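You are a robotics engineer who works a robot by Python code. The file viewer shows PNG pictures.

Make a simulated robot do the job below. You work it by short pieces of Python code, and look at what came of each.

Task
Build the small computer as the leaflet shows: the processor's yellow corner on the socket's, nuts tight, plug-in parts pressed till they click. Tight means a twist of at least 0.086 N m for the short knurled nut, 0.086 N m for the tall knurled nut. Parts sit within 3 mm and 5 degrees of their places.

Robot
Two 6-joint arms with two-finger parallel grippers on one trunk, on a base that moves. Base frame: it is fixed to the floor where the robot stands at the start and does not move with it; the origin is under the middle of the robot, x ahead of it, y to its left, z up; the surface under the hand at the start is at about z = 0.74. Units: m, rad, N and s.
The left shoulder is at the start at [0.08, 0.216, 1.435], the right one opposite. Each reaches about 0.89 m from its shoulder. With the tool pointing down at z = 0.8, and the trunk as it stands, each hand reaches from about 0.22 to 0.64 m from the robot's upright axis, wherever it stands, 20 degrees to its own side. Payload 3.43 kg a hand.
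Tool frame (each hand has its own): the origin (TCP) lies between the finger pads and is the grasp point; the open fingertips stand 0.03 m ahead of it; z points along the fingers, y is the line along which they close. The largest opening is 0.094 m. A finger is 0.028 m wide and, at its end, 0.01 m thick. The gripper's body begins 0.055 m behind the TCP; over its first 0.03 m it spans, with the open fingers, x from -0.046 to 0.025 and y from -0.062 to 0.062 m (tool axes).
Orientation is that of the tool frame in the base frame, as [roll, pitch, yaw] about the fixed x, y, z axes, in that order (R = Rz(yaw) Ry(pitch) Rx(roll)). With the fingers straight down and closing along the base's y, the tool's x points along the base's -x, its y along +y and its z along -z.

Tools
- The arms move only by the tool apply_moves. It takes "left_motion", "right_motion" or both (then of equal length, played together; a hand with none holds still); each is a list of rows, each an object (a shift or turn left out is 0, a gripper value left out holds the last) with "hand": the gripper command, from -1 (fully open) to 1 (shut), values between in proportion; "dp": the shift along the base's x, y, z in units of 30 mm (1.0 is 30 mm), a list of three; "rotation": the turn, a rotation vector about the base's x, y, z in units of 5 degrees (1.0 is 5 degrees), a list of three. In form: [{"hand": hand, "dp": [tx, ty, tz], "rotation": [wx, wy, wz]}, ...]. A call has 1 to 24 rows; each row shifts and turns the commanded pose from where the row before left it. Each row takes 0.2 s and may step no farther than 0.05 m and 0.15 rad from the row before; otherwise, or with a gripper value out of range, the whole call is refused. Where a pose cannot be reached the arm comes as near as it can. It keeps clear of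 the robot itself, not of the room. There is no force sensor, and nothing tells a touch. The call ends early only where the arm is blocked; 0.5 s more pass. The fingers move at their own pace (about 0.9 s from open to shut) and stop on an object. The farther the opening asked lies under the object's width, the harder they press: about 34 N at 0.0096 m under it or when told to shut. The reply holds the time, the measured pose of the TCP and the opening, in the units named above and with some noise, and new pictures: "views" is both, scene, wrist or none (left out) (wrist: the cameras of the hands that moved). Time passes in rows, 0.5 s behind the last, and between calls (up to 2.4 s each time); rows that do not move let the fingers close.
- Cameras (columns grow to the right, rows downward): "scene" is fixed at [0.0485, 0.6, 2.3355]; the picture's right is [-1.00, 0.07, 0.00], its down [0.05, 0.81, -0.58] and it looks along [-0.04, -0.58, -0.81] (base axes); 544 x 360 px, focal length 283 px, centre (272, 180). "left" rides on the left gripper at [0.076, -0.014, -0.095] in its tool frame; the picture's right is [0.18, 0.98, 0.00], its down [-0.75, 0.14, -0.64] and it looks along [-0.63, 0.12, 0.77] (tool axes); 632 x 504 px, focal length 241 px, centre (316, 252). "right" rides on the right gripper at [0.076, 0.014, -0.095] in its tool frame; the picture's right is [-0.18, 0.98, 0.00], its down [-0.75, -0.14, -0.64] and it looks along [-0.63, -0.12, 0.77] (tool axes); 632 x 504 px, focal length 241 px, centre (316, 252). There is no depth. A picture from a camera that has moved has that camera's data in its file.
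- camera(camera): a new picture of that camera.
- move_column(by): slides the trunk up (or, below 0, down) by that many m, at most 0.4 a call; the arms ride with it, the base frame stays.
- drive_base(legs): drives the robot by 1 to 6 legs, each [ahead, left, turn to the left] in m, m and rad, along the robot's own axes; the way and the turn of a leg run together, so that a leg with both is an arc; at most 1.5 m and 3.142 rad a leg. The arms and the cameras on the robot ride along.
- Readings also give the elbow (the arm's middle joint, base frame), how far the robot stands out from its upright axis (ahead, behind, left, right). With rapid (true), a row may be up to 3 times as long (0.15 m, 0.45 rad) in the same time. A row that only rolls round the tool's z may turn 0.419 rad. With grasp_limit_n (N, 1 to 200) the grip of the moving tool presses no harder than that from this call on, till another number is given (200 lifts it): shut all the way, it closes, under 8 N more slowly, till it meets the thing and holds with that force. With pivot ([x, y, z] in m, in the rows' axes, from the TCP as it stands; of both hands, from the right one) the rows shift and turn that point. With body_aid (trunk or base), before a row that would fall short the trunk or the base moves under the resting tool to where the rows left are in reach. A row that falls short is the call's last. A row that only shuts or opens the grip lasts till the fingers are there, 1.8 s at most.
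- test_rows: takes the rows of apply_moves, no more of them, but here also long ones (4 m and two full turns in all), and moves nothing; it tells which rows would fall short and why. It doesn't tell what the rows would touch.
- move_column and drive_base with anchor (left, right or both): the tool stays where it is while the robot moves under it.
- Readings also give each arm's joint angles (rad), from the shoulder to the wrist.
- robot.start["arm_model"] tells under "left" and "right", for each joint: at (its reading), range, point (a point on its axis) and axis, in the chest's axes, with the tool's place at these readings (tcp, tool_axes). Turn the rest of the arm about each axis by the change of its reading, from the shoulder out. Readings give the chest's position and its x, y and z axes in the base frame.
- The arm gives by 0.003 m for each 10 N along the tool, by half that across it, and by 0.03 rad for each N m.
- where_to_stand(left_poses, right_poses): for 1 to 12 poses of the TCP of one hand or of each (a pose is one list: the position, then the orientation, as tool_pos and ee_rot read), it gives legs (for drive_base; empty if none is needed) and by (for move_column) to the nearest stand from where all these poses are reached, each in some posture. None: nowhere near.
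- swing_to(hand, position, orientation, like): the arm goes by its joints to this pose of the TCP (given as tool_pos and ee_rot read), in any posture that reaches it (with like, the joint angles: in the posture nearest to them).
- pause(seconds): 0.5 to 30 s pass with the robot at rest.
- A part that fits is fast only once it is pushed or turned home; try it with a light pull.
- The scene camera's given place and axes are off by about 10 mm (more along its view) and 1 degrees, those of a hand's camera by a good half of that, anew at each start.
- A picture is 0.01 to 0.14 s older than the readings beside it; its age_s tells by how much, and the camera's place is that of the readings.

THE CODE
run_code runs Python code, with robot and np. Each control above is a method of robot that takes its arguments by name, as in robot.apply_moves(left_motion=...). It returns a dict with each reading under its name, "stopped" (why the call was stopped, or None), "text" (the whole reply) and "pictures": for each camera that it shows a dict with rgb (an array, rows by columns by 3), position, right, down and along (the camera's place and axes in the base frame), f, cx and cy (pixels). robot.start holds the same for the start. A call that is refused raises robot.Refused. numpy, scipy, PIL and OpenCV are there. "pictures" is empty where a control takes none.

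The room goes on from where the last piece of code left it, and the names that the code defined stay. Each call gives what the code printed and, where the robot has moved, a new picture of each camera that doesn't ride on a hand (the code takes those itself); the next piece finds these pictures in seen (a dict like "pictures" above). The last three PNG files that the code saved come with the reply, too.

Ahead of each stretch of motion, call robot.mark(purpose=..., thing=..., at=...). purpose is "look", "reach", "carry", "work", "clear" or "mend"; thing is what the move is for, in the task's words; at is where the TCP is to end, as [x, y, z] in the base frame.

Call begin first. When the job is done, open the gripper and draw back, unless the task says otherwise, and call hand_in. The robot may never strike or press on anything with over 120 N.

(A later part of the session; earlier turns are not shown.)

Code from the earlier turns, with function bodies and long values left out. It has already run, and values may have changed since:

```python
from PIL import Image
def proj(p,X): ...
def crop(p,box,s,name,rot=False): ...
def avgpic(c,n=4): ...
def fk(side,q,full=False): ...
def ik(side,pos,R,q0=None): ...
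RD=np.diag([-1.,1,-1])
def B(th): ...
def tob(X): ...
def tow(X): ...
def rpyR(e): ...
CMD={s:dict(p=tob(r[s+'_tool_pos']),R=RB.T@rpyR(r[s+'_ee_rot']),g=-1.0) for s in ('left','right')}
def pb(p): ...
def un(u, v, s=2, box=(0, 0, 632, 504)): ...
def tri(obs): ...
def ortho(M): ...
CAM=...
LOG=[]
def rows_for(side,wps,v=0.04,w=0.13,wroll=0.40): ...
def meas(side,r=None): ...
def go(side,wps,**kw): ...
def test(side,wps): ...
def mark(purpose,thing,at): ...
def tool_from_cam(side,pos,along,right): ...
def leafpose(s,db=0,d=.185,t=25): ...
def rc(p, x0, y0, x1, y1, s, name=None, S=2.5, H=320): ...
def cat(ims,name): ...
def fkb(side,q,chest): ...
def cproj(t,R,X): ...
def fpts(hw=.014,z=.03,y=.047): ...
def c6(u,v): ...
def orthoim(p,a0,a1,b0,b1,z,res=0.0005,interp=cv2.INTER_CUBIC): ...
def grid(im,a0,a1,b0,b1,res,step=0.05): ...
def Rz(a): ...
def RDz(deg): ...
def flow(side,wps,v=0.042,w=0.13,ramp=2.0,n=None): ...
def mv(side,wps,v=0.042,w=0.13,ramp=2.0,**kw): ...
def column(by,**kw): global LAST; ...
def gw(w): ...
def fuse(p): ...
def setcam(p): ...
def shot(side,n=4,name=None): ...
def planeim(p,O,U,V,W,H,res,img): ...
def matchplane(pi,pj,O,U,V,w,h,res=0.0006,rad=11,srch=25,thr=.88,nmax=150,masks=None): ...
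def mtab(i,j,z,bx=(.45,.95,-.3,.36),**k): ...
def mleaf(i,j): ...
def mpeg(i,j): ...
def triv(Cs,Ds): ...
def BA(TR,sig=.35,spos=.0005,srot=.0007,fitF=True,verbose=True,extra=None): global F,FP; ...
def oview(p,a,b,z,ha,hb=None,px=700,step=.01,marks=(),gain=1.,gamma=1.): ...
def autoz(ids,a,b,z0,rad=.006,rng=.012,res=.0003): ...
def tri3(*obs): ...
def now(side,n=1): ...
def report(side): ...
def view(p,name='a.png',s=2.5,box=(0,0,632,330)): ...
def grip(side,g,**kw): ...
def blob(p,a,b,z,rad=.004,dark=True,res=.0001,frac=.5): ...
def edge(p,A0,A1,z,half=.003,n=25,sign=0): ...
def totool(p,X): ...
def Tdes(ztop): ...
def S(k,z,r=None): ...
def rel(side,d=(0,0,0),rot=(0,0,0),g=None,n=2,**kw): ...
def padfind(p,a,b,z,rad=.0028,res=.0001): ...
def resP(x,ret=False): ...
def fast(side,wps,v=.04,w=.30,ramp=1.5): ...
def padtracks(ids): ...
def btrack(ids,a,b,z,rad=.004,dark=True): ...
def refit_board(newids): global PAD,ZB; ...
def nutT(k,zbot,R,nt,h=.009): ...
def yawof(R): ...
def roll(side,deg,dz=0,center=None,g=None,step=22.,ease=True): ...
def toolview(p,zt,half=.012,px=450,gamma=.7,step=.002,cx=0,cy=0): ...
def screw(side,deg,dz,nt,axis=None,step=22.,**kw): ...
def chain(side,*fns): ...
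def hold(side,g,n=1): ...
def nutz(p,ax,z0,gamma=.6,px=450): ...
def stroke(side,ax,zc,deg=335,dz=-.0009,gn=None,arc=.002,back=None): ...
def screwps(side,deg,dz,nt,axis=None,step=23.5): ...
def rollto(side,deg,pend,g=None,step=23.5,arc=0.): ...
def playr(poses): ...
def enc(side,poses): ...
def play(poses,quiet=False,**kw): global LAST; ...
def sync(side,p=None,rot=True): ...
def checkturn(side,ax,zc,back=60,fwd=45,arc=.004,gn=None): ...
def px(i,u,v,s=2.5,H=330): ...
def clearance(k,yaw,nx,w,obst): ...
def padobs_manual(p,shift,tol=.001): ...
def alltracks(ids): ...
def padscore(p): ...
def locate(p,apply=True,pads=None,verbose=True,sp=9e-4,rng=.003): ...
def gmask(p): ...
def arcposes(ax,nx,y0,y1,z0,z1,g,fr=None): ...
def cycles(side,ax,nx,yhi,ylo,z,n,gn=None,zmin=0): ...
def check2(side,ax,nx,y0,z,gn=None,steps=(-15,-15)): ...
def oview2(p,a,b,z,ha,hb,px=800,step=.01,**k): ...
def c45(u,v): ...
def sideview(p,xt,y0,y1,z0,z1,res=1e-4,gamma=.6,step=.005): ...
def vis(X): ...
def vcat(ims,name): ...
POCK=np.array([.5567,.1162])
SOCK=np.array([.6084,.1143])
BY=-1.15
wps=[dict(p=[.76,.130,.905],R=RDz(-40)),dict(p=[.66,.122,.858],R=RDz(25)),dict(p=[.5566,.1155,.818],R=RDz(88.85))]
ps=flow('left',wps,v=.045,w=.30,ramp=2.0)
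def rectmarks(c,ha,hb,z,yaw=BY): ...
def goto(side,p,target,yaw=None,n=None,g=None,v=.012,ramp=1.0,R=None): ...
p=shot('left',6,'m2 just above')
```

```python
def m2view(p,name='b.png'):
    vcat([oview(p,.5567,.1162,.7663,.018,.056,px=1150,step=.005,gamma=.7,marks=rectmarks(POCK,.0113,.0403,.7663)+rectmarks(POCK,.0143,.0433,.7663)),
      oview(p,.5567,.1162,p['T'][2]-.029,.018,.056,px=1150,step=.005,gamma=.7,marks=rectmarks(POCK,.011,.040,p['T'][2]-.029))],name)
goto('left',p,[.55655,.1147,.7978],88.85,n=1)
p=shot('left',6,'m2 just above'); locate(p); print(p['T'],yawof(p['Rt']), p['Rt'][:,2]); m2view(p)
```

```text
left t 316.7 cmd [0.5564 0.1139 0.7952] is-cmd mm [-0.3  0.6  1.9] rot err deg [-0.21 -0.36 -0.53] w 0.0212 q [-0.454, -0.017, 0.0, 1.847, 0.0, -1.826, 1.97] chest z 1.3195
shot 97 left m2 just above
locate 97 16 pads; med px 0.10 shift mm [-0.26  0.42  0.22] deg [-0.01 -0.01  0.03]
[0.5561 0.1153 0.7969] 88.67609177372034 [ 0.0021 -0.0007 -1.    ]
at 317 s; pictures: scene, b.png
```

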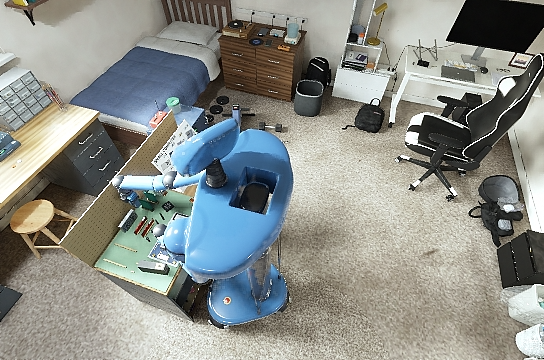

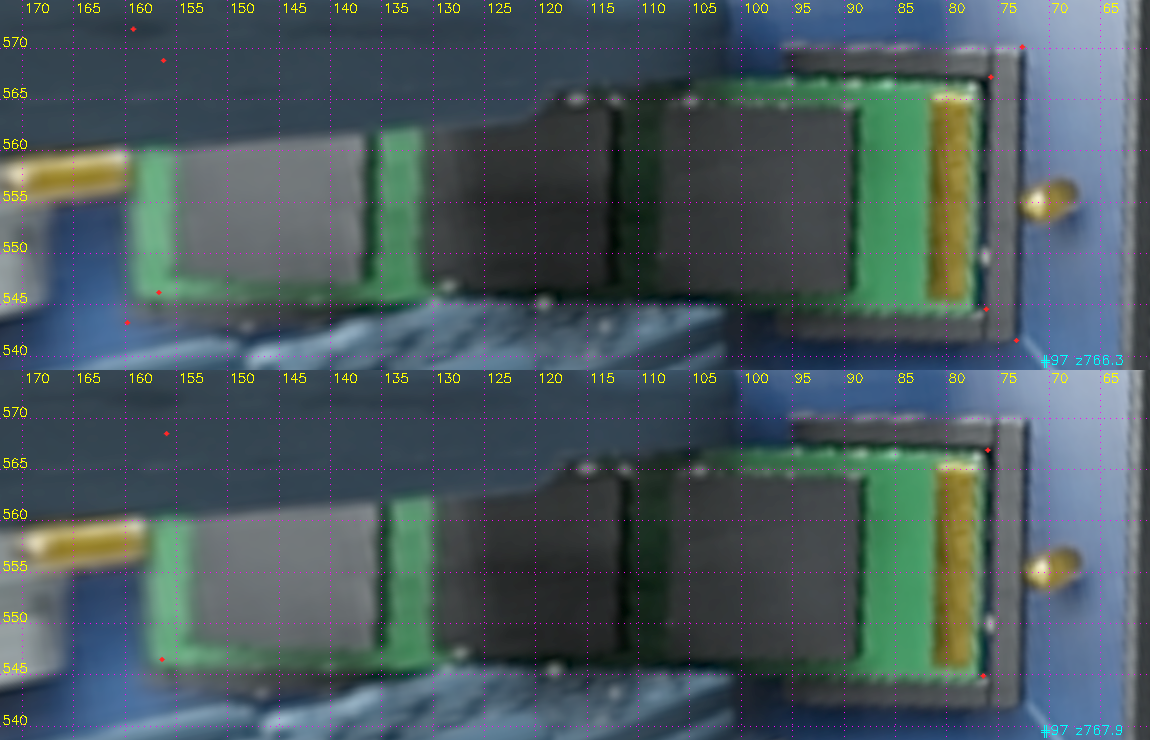

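```python
c=CMD['left']; p1=c['p']+[.0003,-.0006,0]
go('left',[dict(p=p1,n=1),dict(p=p1+[0,0,-.0027],n=2)])
p=shot('left',6,'m2 in'); locate(p); print(p['T'],yawof(p['Rt']), p['Rt'][:,2]); m2view(p)
```

```text
left t 317.6 cmd [0.5566 0.1134 0.7925] is-cmd mm [-0.6  0.   2.4] rot err deg [-0.19 -0.32 -0.5 ] w 0.0212 q [-0.457, -0.016, 0.0, 1.838, 0.0, -1.82, 1.974] chest z 1.3196
shot 98 left m2 in
locate 98 15 pads; med px 0.11 shift mm [-0.63  0.23  0.07] deg [-0.01 -0.01  0.04]
[0.5561 0.1138 0.7949] 88.67319410665257 [ 0.0014 -0.0005 -1.    ]
at 318 s; pictures: scene, b.png
```

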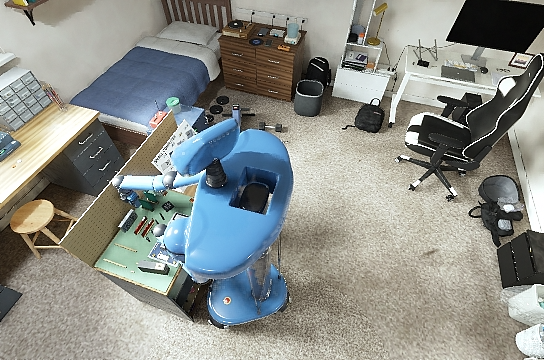

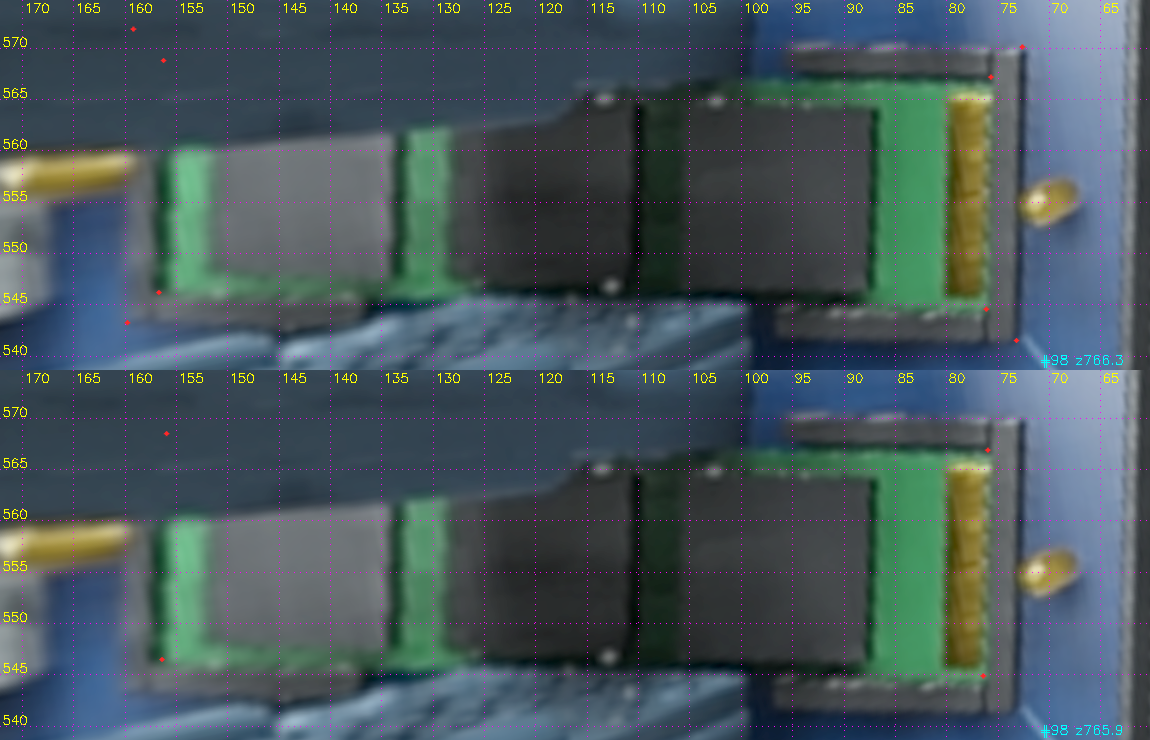

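```python
rel('left',(0.3,0.9,0),n=1)
p=shot('left',6,'m2 in'); locate(p); print(p['T'],yawof(p['Rt']), p['Rt'][:,2]); m2view(p)
cat([oview(LOG[i],.556,.08,.7655,.018,.012,px=700,step=.005,gamma=.7) for i in (97,98,99)],'a.png')
```

```text
left t 318.0 cmd [0.5569 0.1142 0.7925] is-cmd mm [-1.  -0.8  2.4] rot err deg [-0.29 -0.29 -0.54] w 0.0212 q [-0.456, -0.016, 0.0, 1.838, 0.002, -1.82, 1.972] chest z 1.3196
shot 99 left m2 in
locate 99 15 pads; med px 0.10 shift mm [-0.56  0.33  0.09] deg [-0.01 -0.02  0.06]
[0.5561 0.1139 0.7949] 88.65087858382277 [ 0.0012 -0.0019 -1.    ]
at 318 s; pictures: scene, b.png, a.png
```

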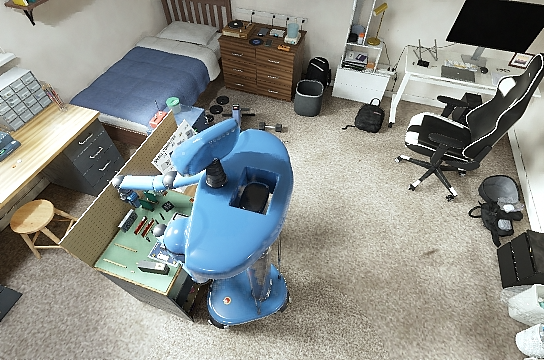

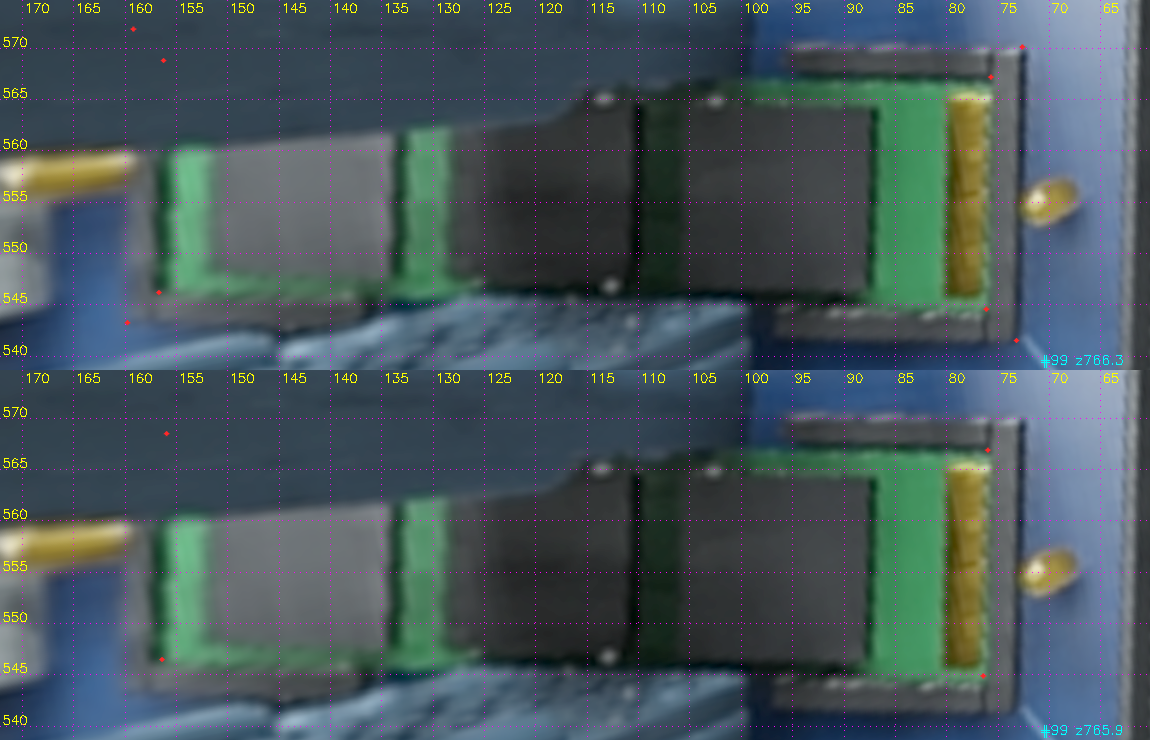

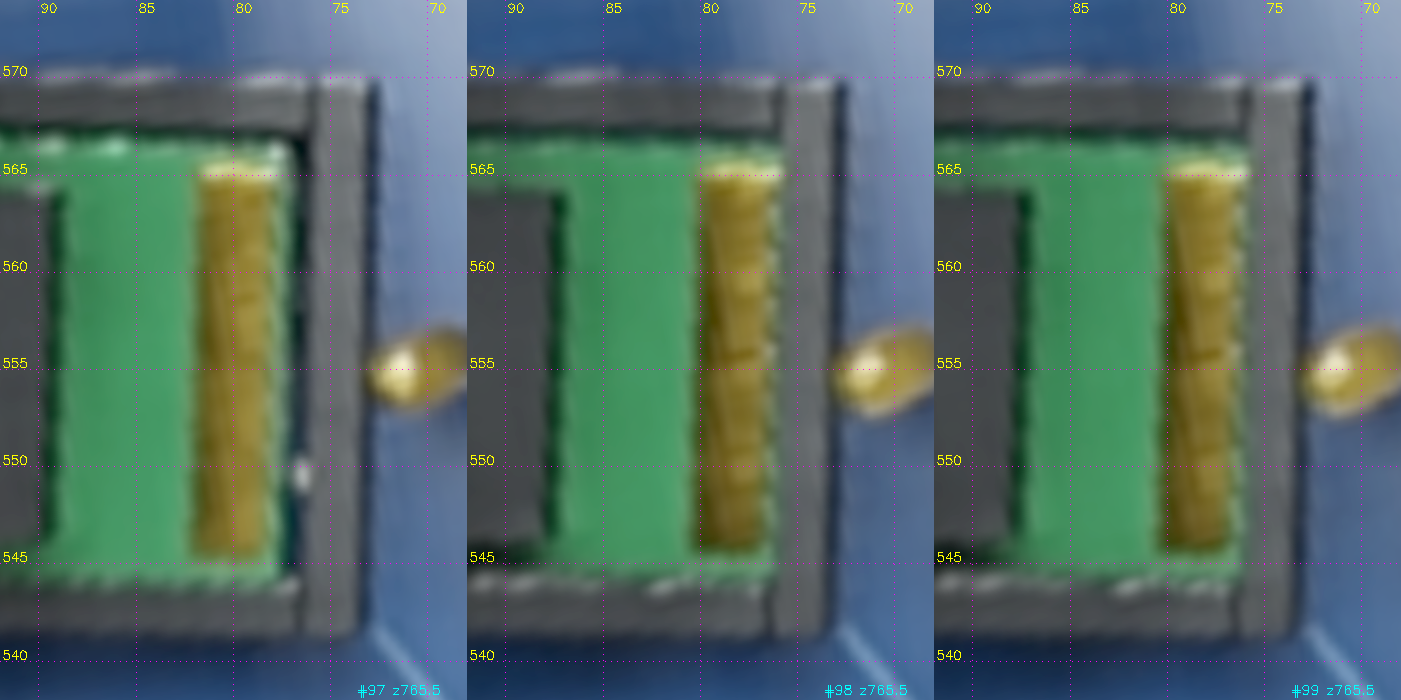

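```python
def tv(p,zt,cx,cy,hx,hy,px=700,step=.002,gamma=.7):
    q=dict(p); s=p['side']; q['position']=RD@CAM[s]['t']; q['right'],q['down'],q['along']=(RD@CAM[s]['R']).T
    return oview(q,-cx,cy,-zt,hx,hy,px=px,step=step,gamma=gamma)
cat([tv(LOG[i],.029,.028,0,.016,.014,px=480) for i in (96,97,99)],'a.png')
cat([tv(LOG[i],.029,-.028,0,.018,.014,px=540) for i in (96,97,99)],'b.png')
```

```text
at 318 s; pictures: a.png, b.png
```

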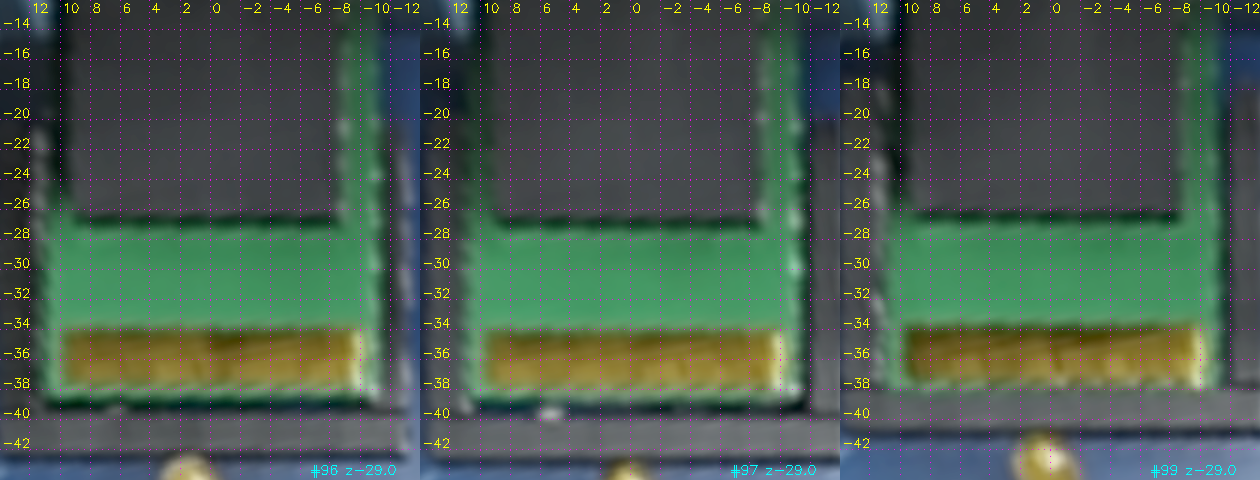

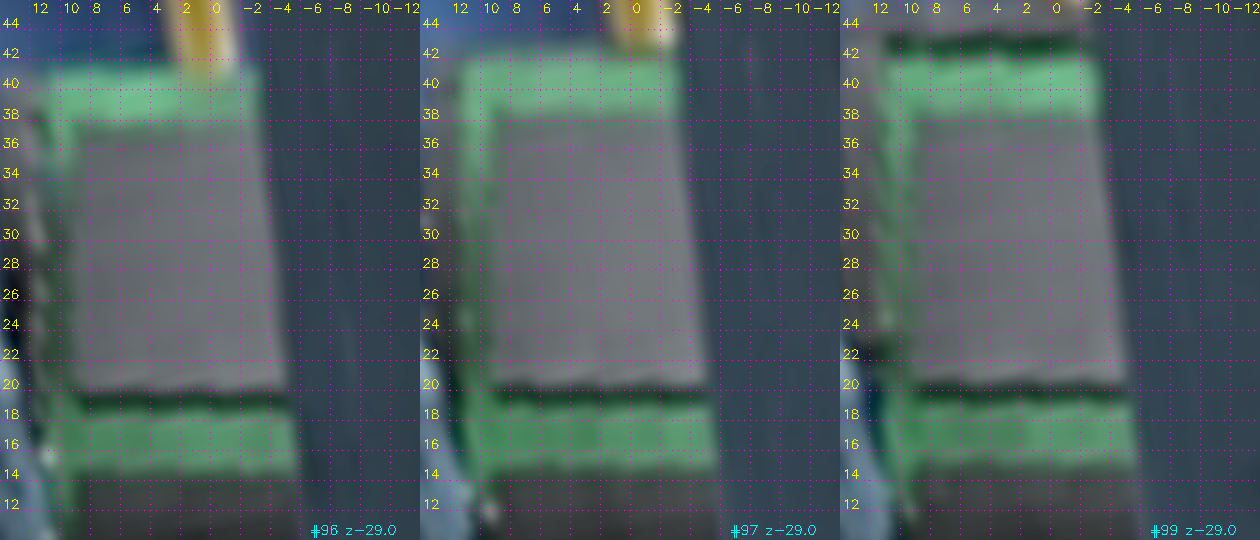

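```python
mark('work','M.2 stick: press home, light pull',[.5565,.1145,.7945])
rel('left',(0,0,-6),n=3)
p=shot('left',4,'m2 pressed'); locate(p); print(p['T'])
rel('left',(0,0,8.1),n=3)
p2=shot('left',4,'m2 pulled'); locate(p2); print(p2['T'])
vcat([oview(l,.5567,.1162,.7655,.018,.056,px=1150,step=.005,gamma=.7) for l in (p,p2)],'b.png')
cat([tv(LOG[i],.029,-.028,0,.018,.014,px=540) for i in (99,p['id'],p2['id'])],'a.png')
```

```text
left t 318.7 cmd [0.5569 0.1142 0.7865] is-cmd mm [-0.9 -0.1  8. ] rot err deg [-0.16 -0.29 -0.52] w 0.0212 q [-0.456, -0.014, 0.0, 1.833, 0.0, -1.819, 1.972] chest z 1.3196
shot 100 left m2 pressed
locate 100 15 pads; med px 0.14 shift mm [-0.57 -0.11  0.31] deg [-0.01 -0.02  0.05]
[0.5561 0.114  0.7949]
left t 319.9 cmd [0.5569 0.1142 0.7946] is-cmd mm [-0.2  0.1  1.9] rot err deg [ 0.12 -0.2  -0.49] w 0.0212 q [-0.457, -0.012, 0.0, 1.84, -0.005, -1.829, 1.972] chest z 1.3196
shot 101 left m2 pulled
locate 101 16 pads; med px 0.10 shift mm [-0.65  0.44 -0.51] deg [-0.01 -0.    0.03]
[0.5563 0.1147 0.796 ]
at 320 s; pictures: scene, b.png, a.png
```

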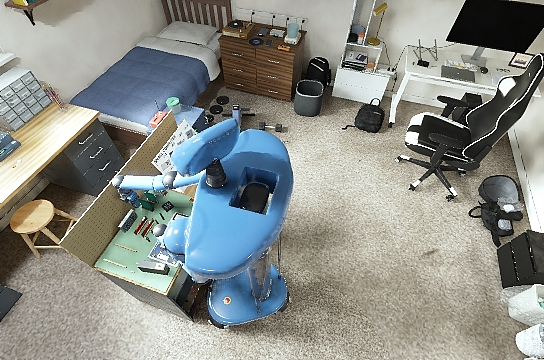

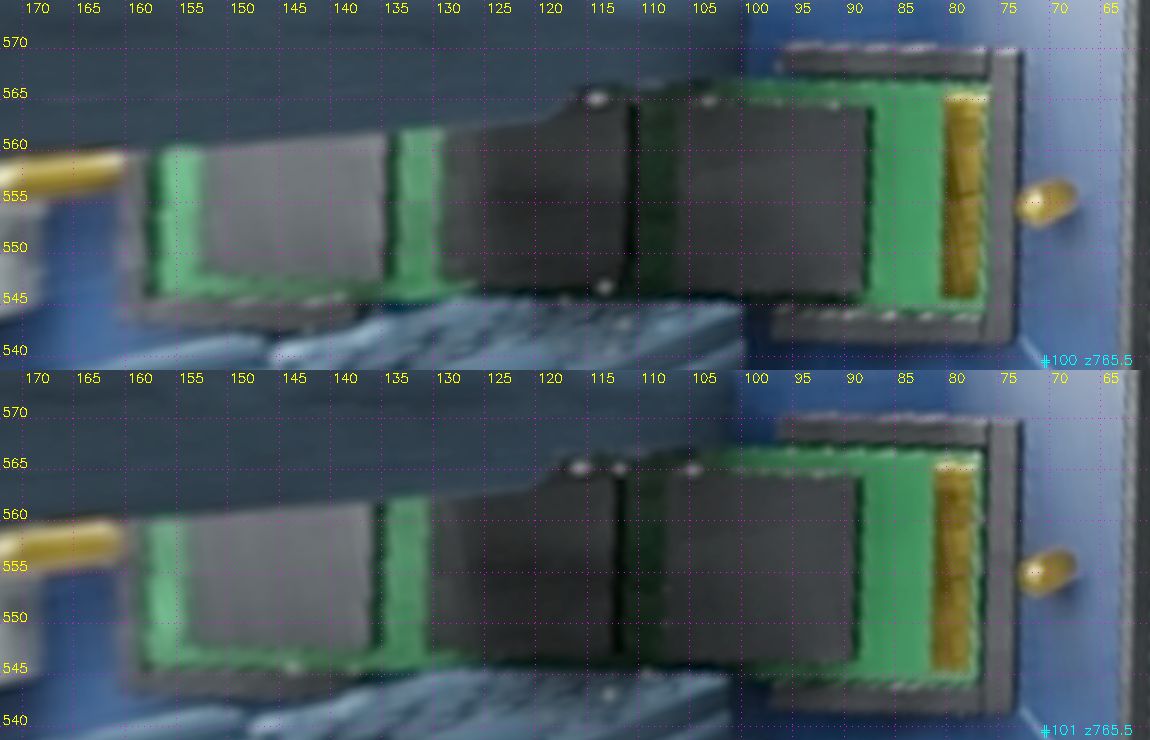

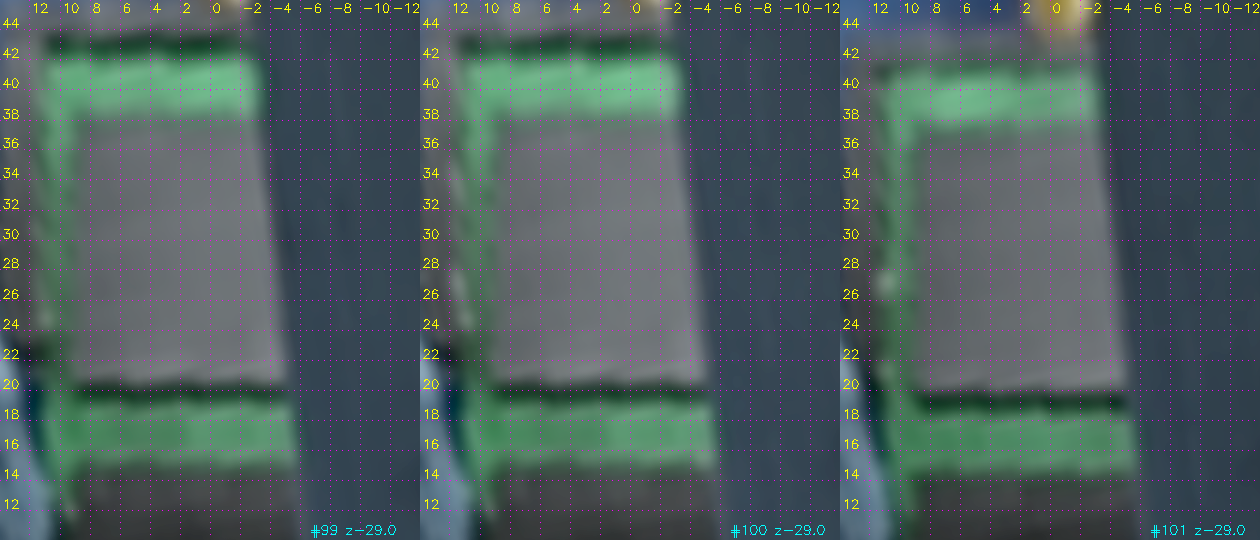

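```python
for i,n in zip((2,3,4),'abc'):
    print(i,LOG[i]['side'],LOG[i].get('name'))
    Image.fromarray(np.asarray(LOG[i]['rgb']).astype(np.uint8)).resize((1264,1008),Image.BICUBIC).rotate(180).save(n+'.png')
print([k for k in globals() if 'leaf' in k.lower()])
```

```text
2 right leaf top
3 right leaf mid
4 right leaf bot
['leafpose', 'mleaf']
at 320 s; pictures: a.png, b.png, c.png
```

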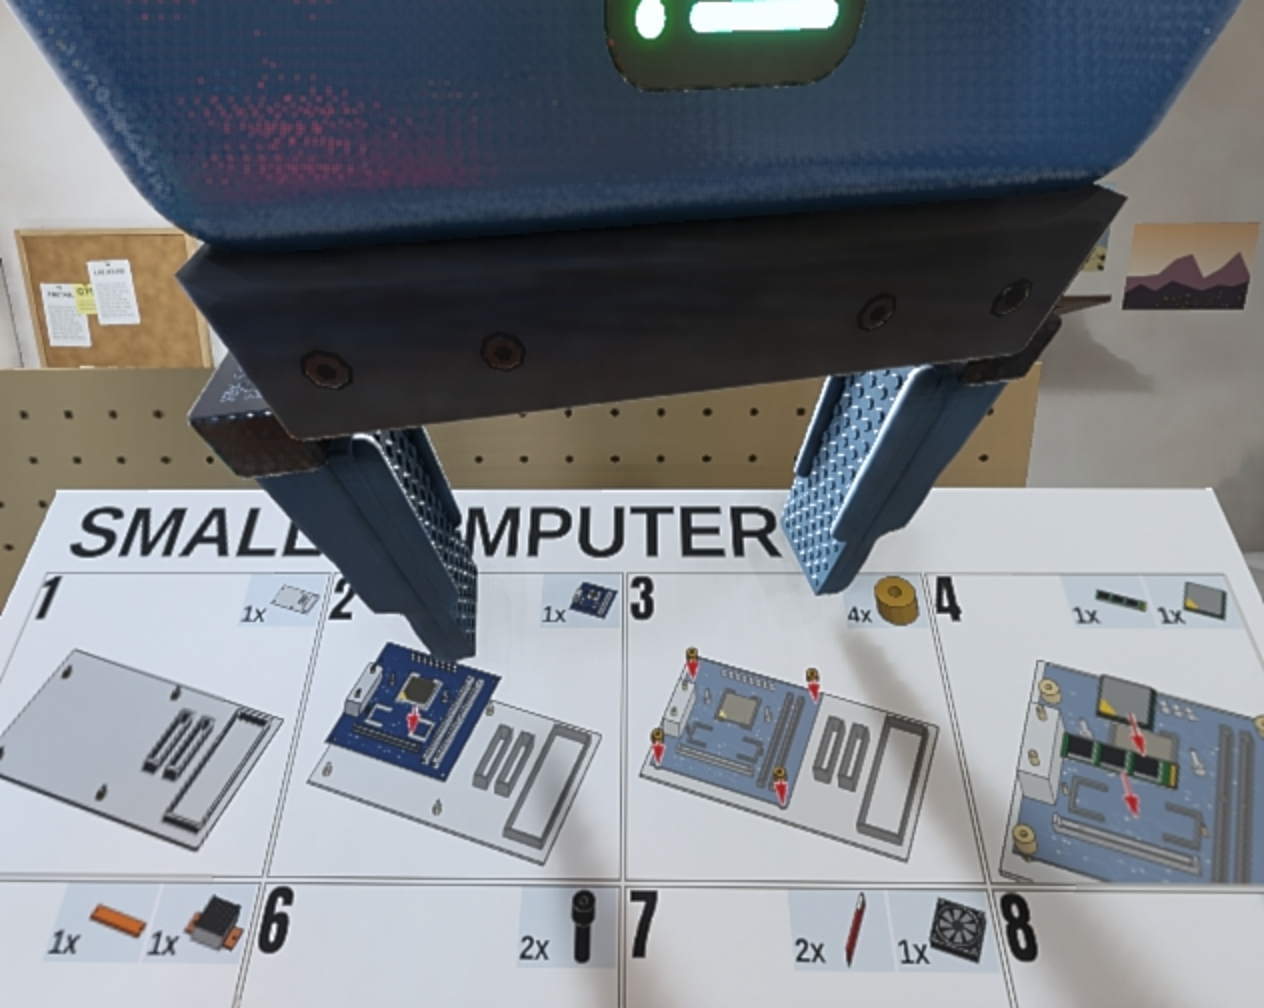

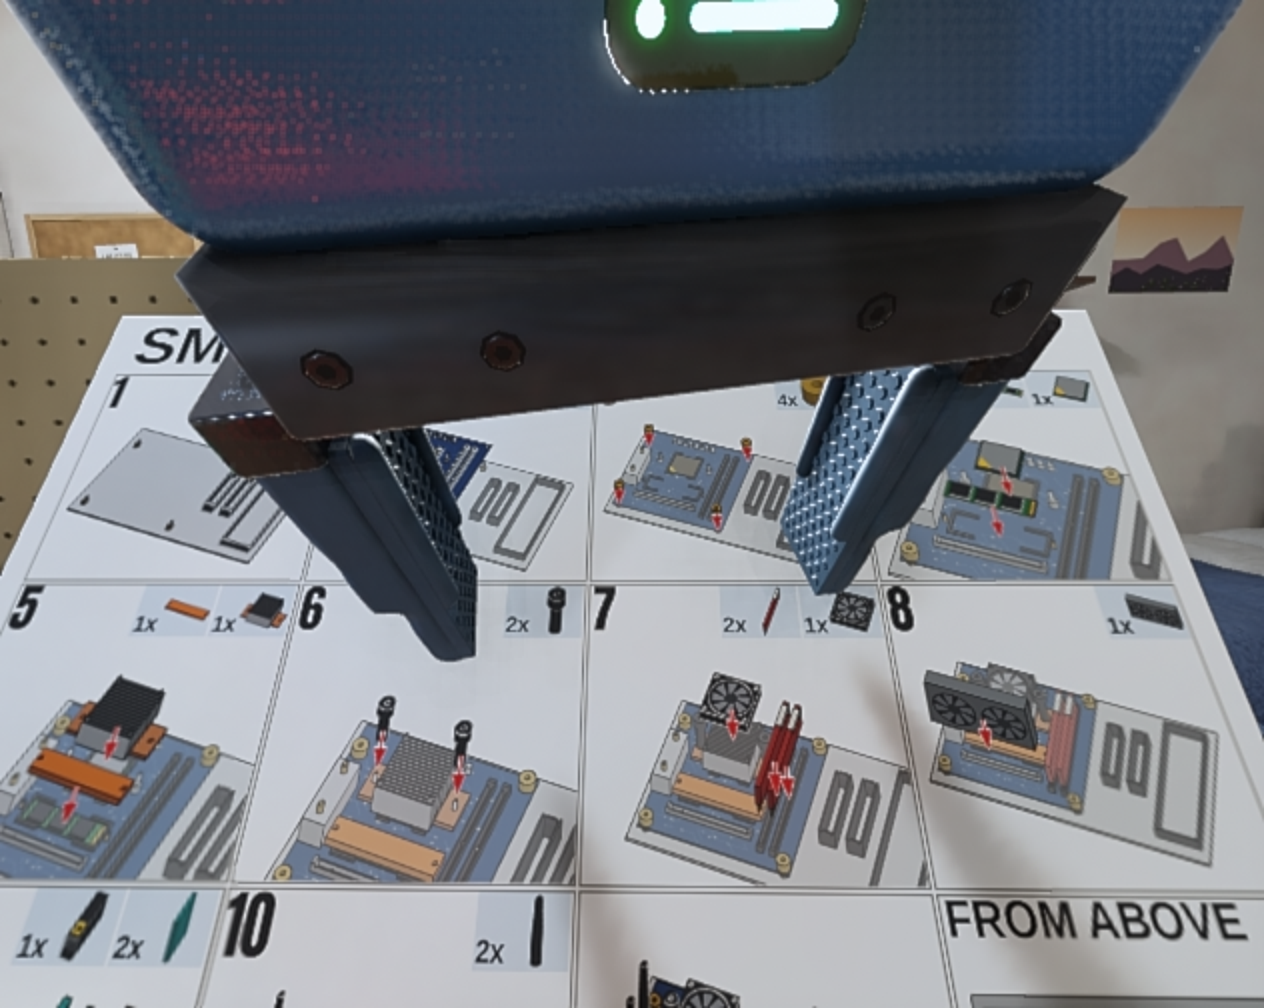

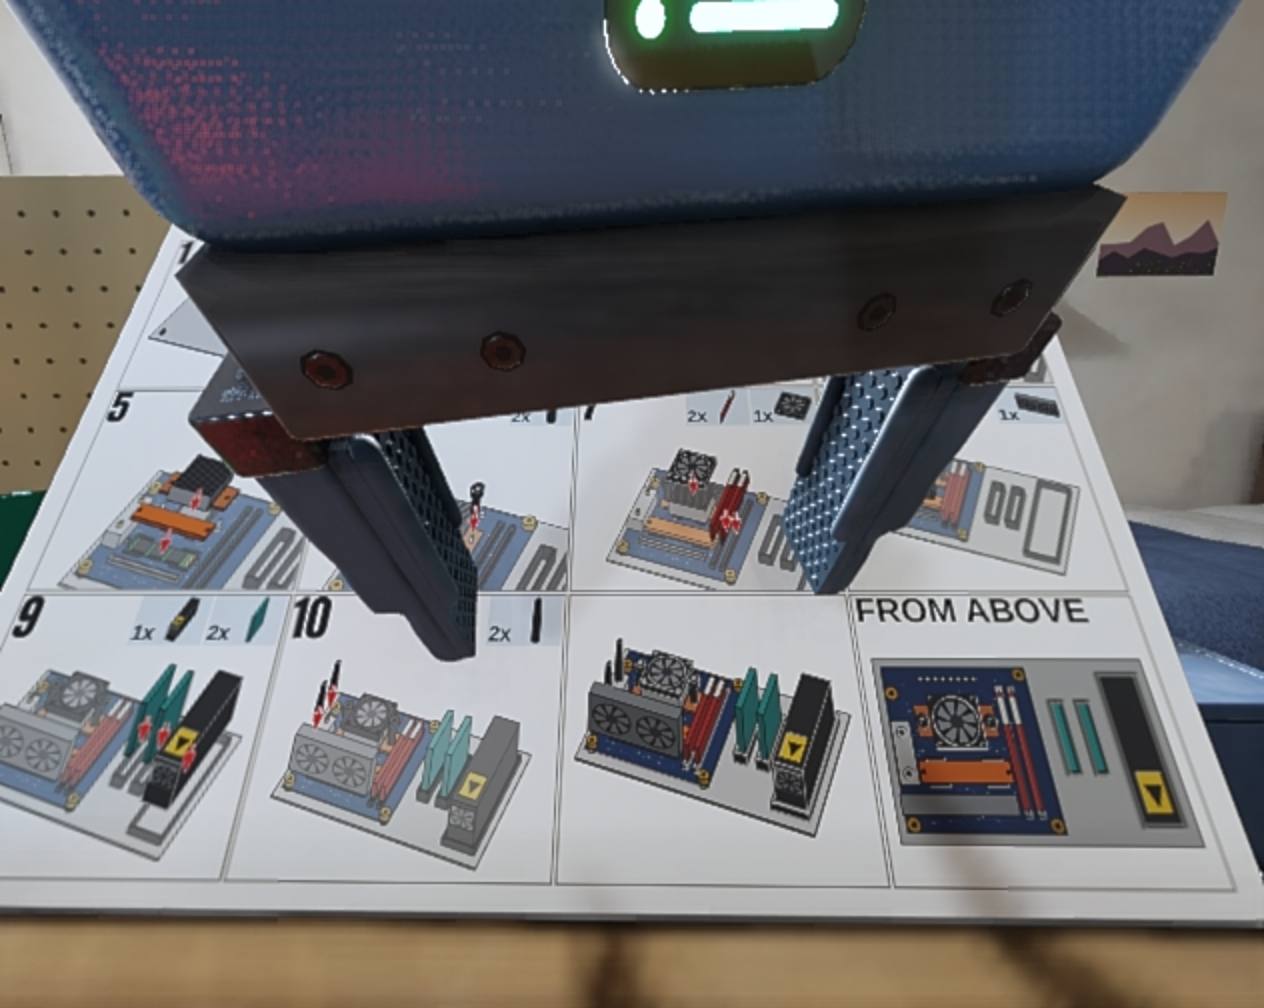

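```python
c=CMD['left']['p'].copy()
go('left',[dict(p=c+[0,0,-.0021],n=1)],quiet=True)
grip('left',gw(.0245))
go('left',[dict(p=c+[0,0,.007],n=2)],quiet=True)
grip('left',gw(.003))
p=shot('left',4,'m2 released'); locate(p); print(p['T'])
vcat([oview(l,.5567,.1162,.7655,.018,.056,px=1150,step=.005,gamma=.7,marks=rectmarks(POCK,.011,.040,.7655)) for l in (p,)],'b.png')
```

```text
left t 320.9 cmd [0.5569 0.1142 0.7925] is-cmd mm [ 0.1 -0.5  2.5] rot err deg [ 0.   -0.26 -0.45] w 0.0242 q [-0.457, -0.014, 0.0, 1.836, -0.003, -1.822, 1.974] chest z 1.3196
left t 322.4 cmd [0.5569 0.1142 0.8015] is-cmd mm [-0.4 -0.3  0.9] rot err deg [ 0.07 -0.23 -0.45] w 0.0023 q [-0.457, -0.01, 0.0, 1.857, -0.003, -1.848, 1.974] chest z 1.3196
shot 102 left m2 released
locate 102 20 pads; med px 0.11 shift mm [-0.7   0.21 -0.01] deg [-0.01 -0.01  0.01]
[0.5561 0.1143 0.8024]
at 322 s; pictures: scene, b.png
```

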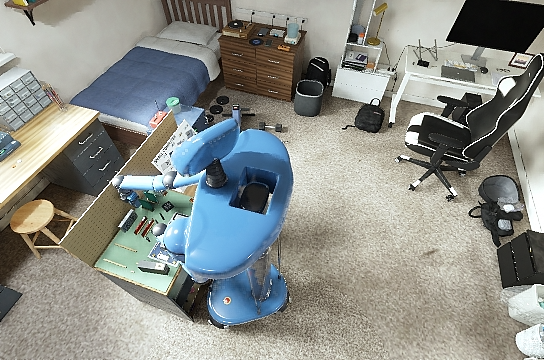

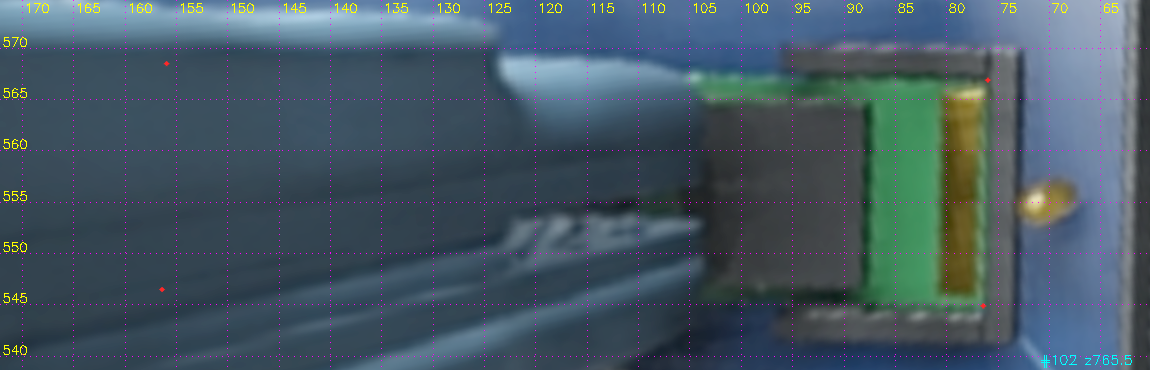

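```python
c=CMD['left']['p'].copy()
go('left',[dict(p=[c[0],c[1]+.0012,.7945],n=1),dict(p=[c[0],c[1]+.0012,.7867],n=3)])
p=shot('left',4,'m2 top pressed'); locate(p); print(p['T'])
vcat([oview(l,.5567,.1162,.7655,.018,.056,px=1150,step=.005,gamma=.7,marks=rectmarks(POCK,.011,.040,.7655)) for l in (p,)],'b.png')
```

```text
left t 323.4 cmd [0.5568 0.1154 0.7868] is-cmd mm [-0.6 -0.4 12.3] rot err deg [-0.16 -0.47 -0.45] w 0.0023 q [-0.452, -0.014, 0.0, 1.843, -0.002, -1.827, 1.969] chest z 1.3209
shot 103 left m2 top pressed
locate 103 20 pads; med px 0.07 shift mm [-0.49  0.14 -0.91] deg [ 0.01 -0.01  0.02]
[0.5561 0.1151 0.7981]
at 323 s; pictures: scene, b.png
```

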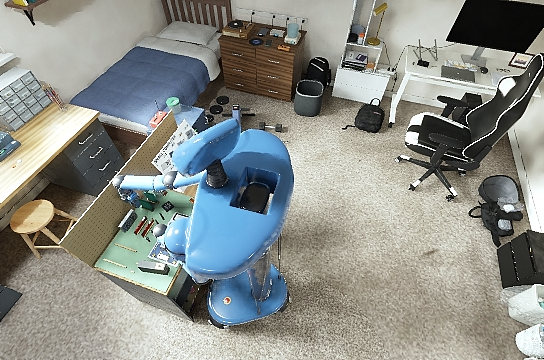

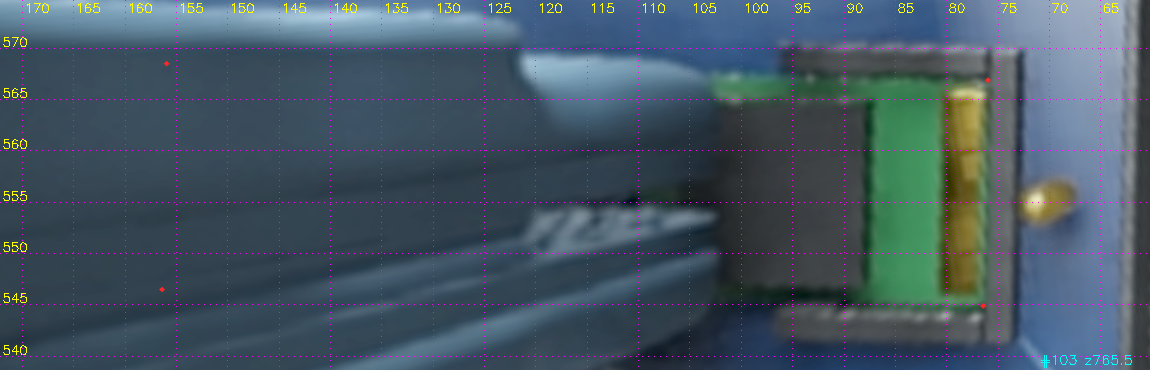

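```python
from scipy.spatial import cKDTree
def boxpts(x0,x1,y0,y1,z0,z1,st=.012):
    g=[np.linspace(a,b,max(2,int(np.ceil((b-a)/st))+1)) for a,b in((x0,x1),(y0,y1),(z0,z1))]
    return np.stack(np.meshgrid(*g),-1).reshape(-1,3)
HAND=np.r_[boxpts(-.046,.025,-.062,.062,-.085,-.055),boxpts(-.05,.05,-.055,.055,-.26,-.085),boxpts(.04,.105,-.04,.04,-.14,-.075),boxpts(-.014,.014,-.04,.04,-.055,.03)]
def hh(Lp,Rp):
    n=max(len(Lp),len(Rp)); Lp=list(Lp)+[Lp[-1]]*(n-len(Lp)); Rp=list(Rp)+[Rp[-1]]*(n-len(Rp)); out=[]
    for l,r in zip(Lp,Rp):
        A=l[0]+HAND@l[1].T; B=r[0]+HAND@r[1].T
        out.append(cKDTree(A).query(B)[0].min())
    return (np.array(out)*1e3).round()
def still(side,n): c=CMD[side]; return [(c['p'].copy(),c['R'].copy(),c['g'])]*n
sync('right',LOG[94])
c=CMD['left']['p'].copy()
Lw=[dict(p=[c[0]+.003,c[1],.832],v=.025),dict(p=[.69,.19,.865],g=gw(.03)),dict(p=[.735,.275,.875])]
L=flow('left',Lw,v=.045,ramp=1.5)
Rw=[dict(p=[.80,-.035,.880],R=RDz(82)),dict(p=[.68,.05,.865],R=RDz(86)),dict(p=[.6083,.118,.820],R=RDz(88.85))]
R=still('right',2)+flow('right',Rw,v=.04,ramp=2)
print(len(L),len(R),hh(L,R)); test('left',Lw); test('right',Rw)
```

```text
9 13 [217. 216. 187. 127.  65.  44.  64.  76.  69.  47.  25.  25.  30.]
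every row is in reach
right hand would fall short: row 3 (row 3: the arm would meet the other arm; short by 0.054 m and 0.017 rad; no clear posture reaches the last pose from here; it does with the base 0.0 m ahead and 0.1 to the left; it does with the tool turned by [0.209, 0.489, 0.0] rad about the base axes; with body_aid the robot looks for a place from which the rows are in reach)
at 323 s; pictures: scene
```

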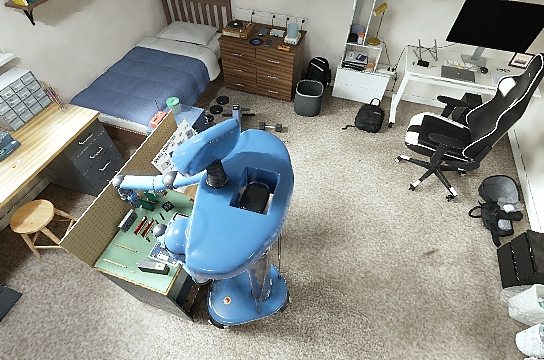

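```python
Lw=[dict(p=[c[0]+.003,c[1],.832],v=.025),dict(p=[.69,.19,.866],g=gw(.03)),dict(p=[.735,.315,.875])]
L=flow('left',Lw,v=.045,ramp=1.5)
R=still('right',3)+flow('right',Rw,v=.04,ramp=2)
print(hh(L,R))
mark('carry','processor (the left hand draws back)',[.6083,.118,.797])
play({'left':L,'right':R})
q=shot('right',6,'cpu over socket'); locate(q); print(q['T'],yawof(q['Rt']),q['Rt'][:,2])
view(q,'a.png',2,(0,0,632,504))
cat([oview(q,.608,.114,.7672,.028,.028,px=560,step=.005,gamma=.8,marks=rectmarks(SOCK,.0203,.0203,.7672)+rectmarks(SOCK,.0233,.0233,.7672)),tv(q,.0305,.004,0,.025,.025,px=560,step=.005)],'b.png')
vcat([oview(q,.5567,.1162,.7655,.018,.056,px=1150,step=.005,gamma=.9,marks=rectmarks(POCK,.011,.040,.7655))],'c.png')
```

```text
[217. 216. 201. 159. 102.  64.  81. 102. 116. 109.  87.  64.  54.  53.]
left t 326.6 cmd [0.7351 0.315  0.875 ] is-cmd mm [ 0.6 -0.9  1.5] rot err deg [-0.02 -0.16 -0.44] w 0.0302 q [0.082, 0.44, 0.0, 1.48, -0.003, -1.92, 1.435] chest z 1.3199
right t 326.6 cmd [0.6084 0.1181 0.8201] is-cmd mm [ 1.7 -1.4  1.2] rot err deg [ 0.06 -0.3  -0.52] w 0.0349 q [-0.653, 0.3, 0.0, 1.517, -0.003, -1.812, -0.86] chest z 1.3199
shot 104 right cpu over socket
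locate 104 22 pads; med px 0.09 shift mm [-0.56  0.6   0.09] deg [-0.   -0.    0.01]
[0.6096 0.1171 0.8214] 88.36632582881336 [ 0.0052  0.0012 -1.    ]
at 327 s; pictures: scene, a.png, b.png, c.png
```

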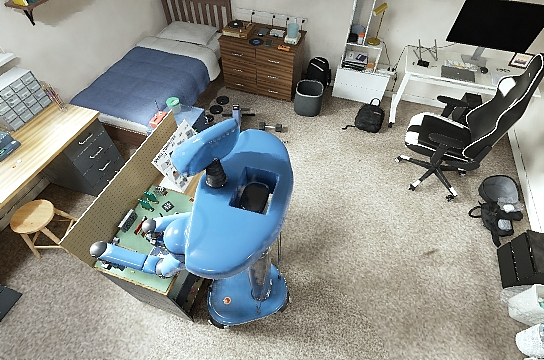

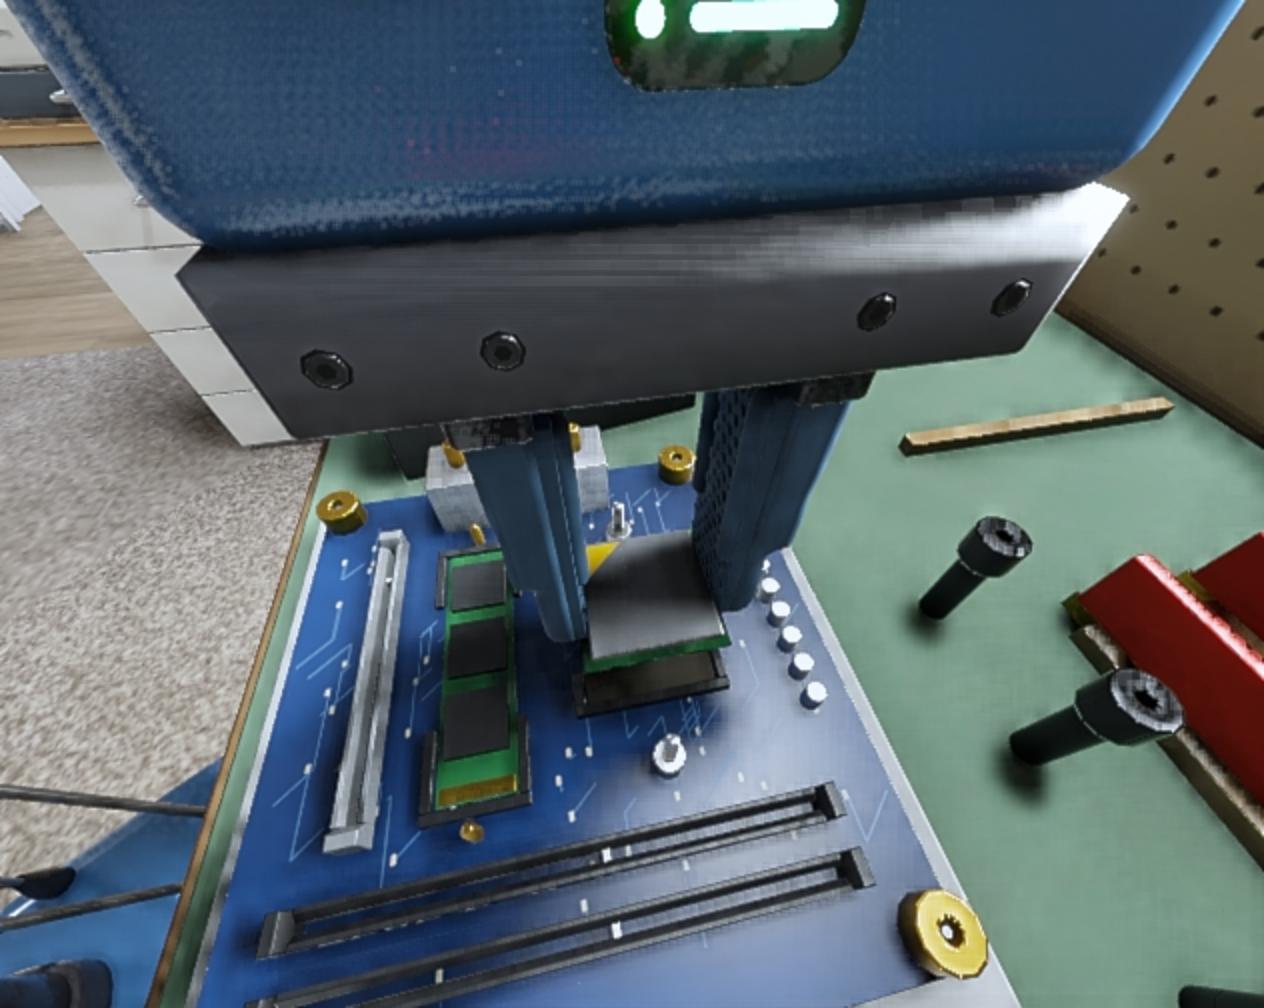

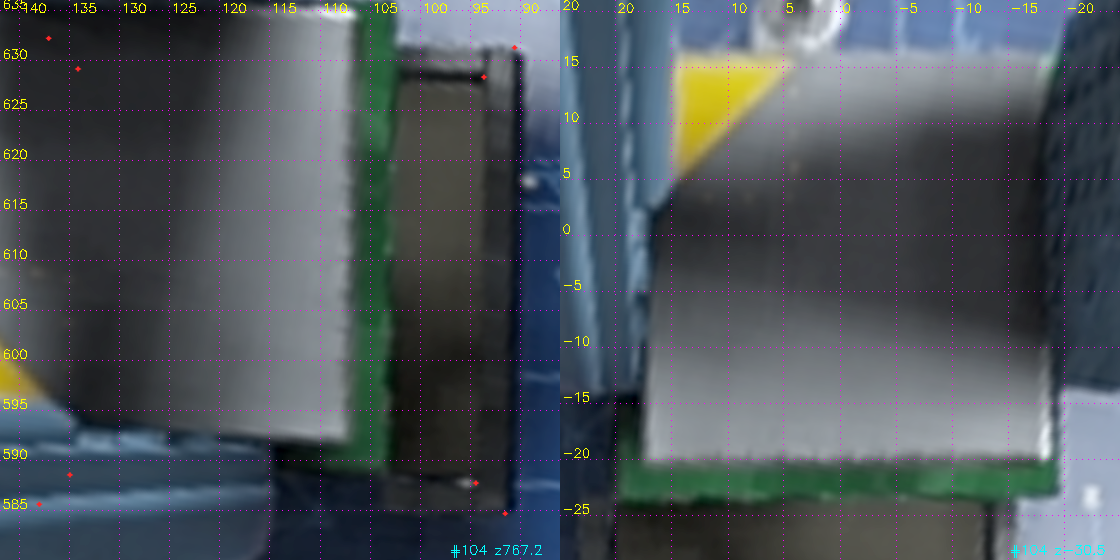

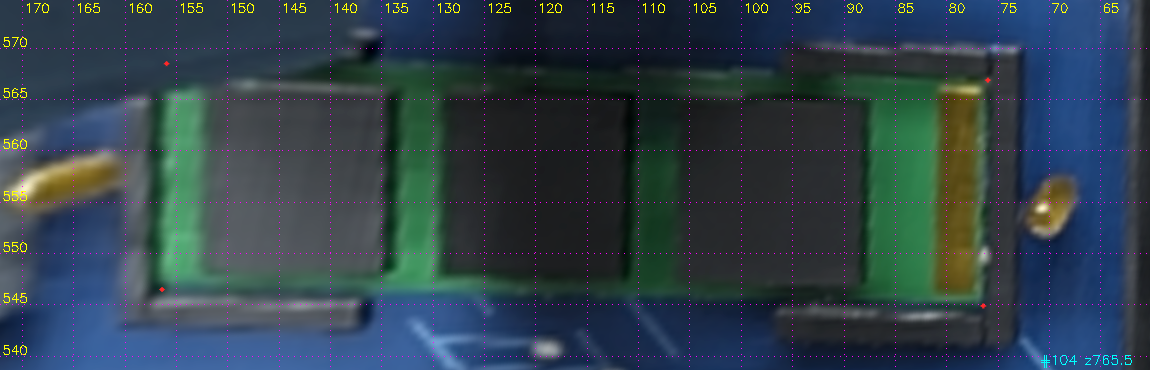

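```python
def cpuview(q,name='b.png'):
    zb=q['T'][2]-.0318
    cat([oview(q,.608,.114,.7672,.028,.028,px=600,step=.005,gamma=.7,marks=rectmarks(SOCK,.0203,.0203,.7672)+rectmarks(SOCK,.0233,.0233,.7672)),
         oview(q,.608,.114,zb,.028,.028,px=600,step=.005,gamma=.7,marks=rectmarks(SOCK,.02,.02,zb))],name)
goto('right',q,[.6085,.1176,.8007],88.85)
q=shot('right',6,'cpu just above'); locate(q); print(q['T'],yawof(q['Rt']),q['Rt'][:,2]); cpuview(q)
```

```text
right t 327.7 cmd [0.6072 0.1186 0.7994] is-cmd mm [2.4 0.2 2.4] rot err deg [ 0.09 -0.52  0.08] w 0.0349 q [-0.658, 0.297, 0.0, 1.461, -0.002, -1.754, -0.873] chest z 1.3199
shot 105 right cpu just above
locate 105 22 pads; med px 0.12 shift mm [-1.51  0.49 -0.26] deg [-0.01 -0.01 -0.01]
[0.6074 0.1195 0.8015] 89.40739320647361 [ 0.0039  0.0004 -1.    ]
at 328 s; pictures: scene, b.png
```

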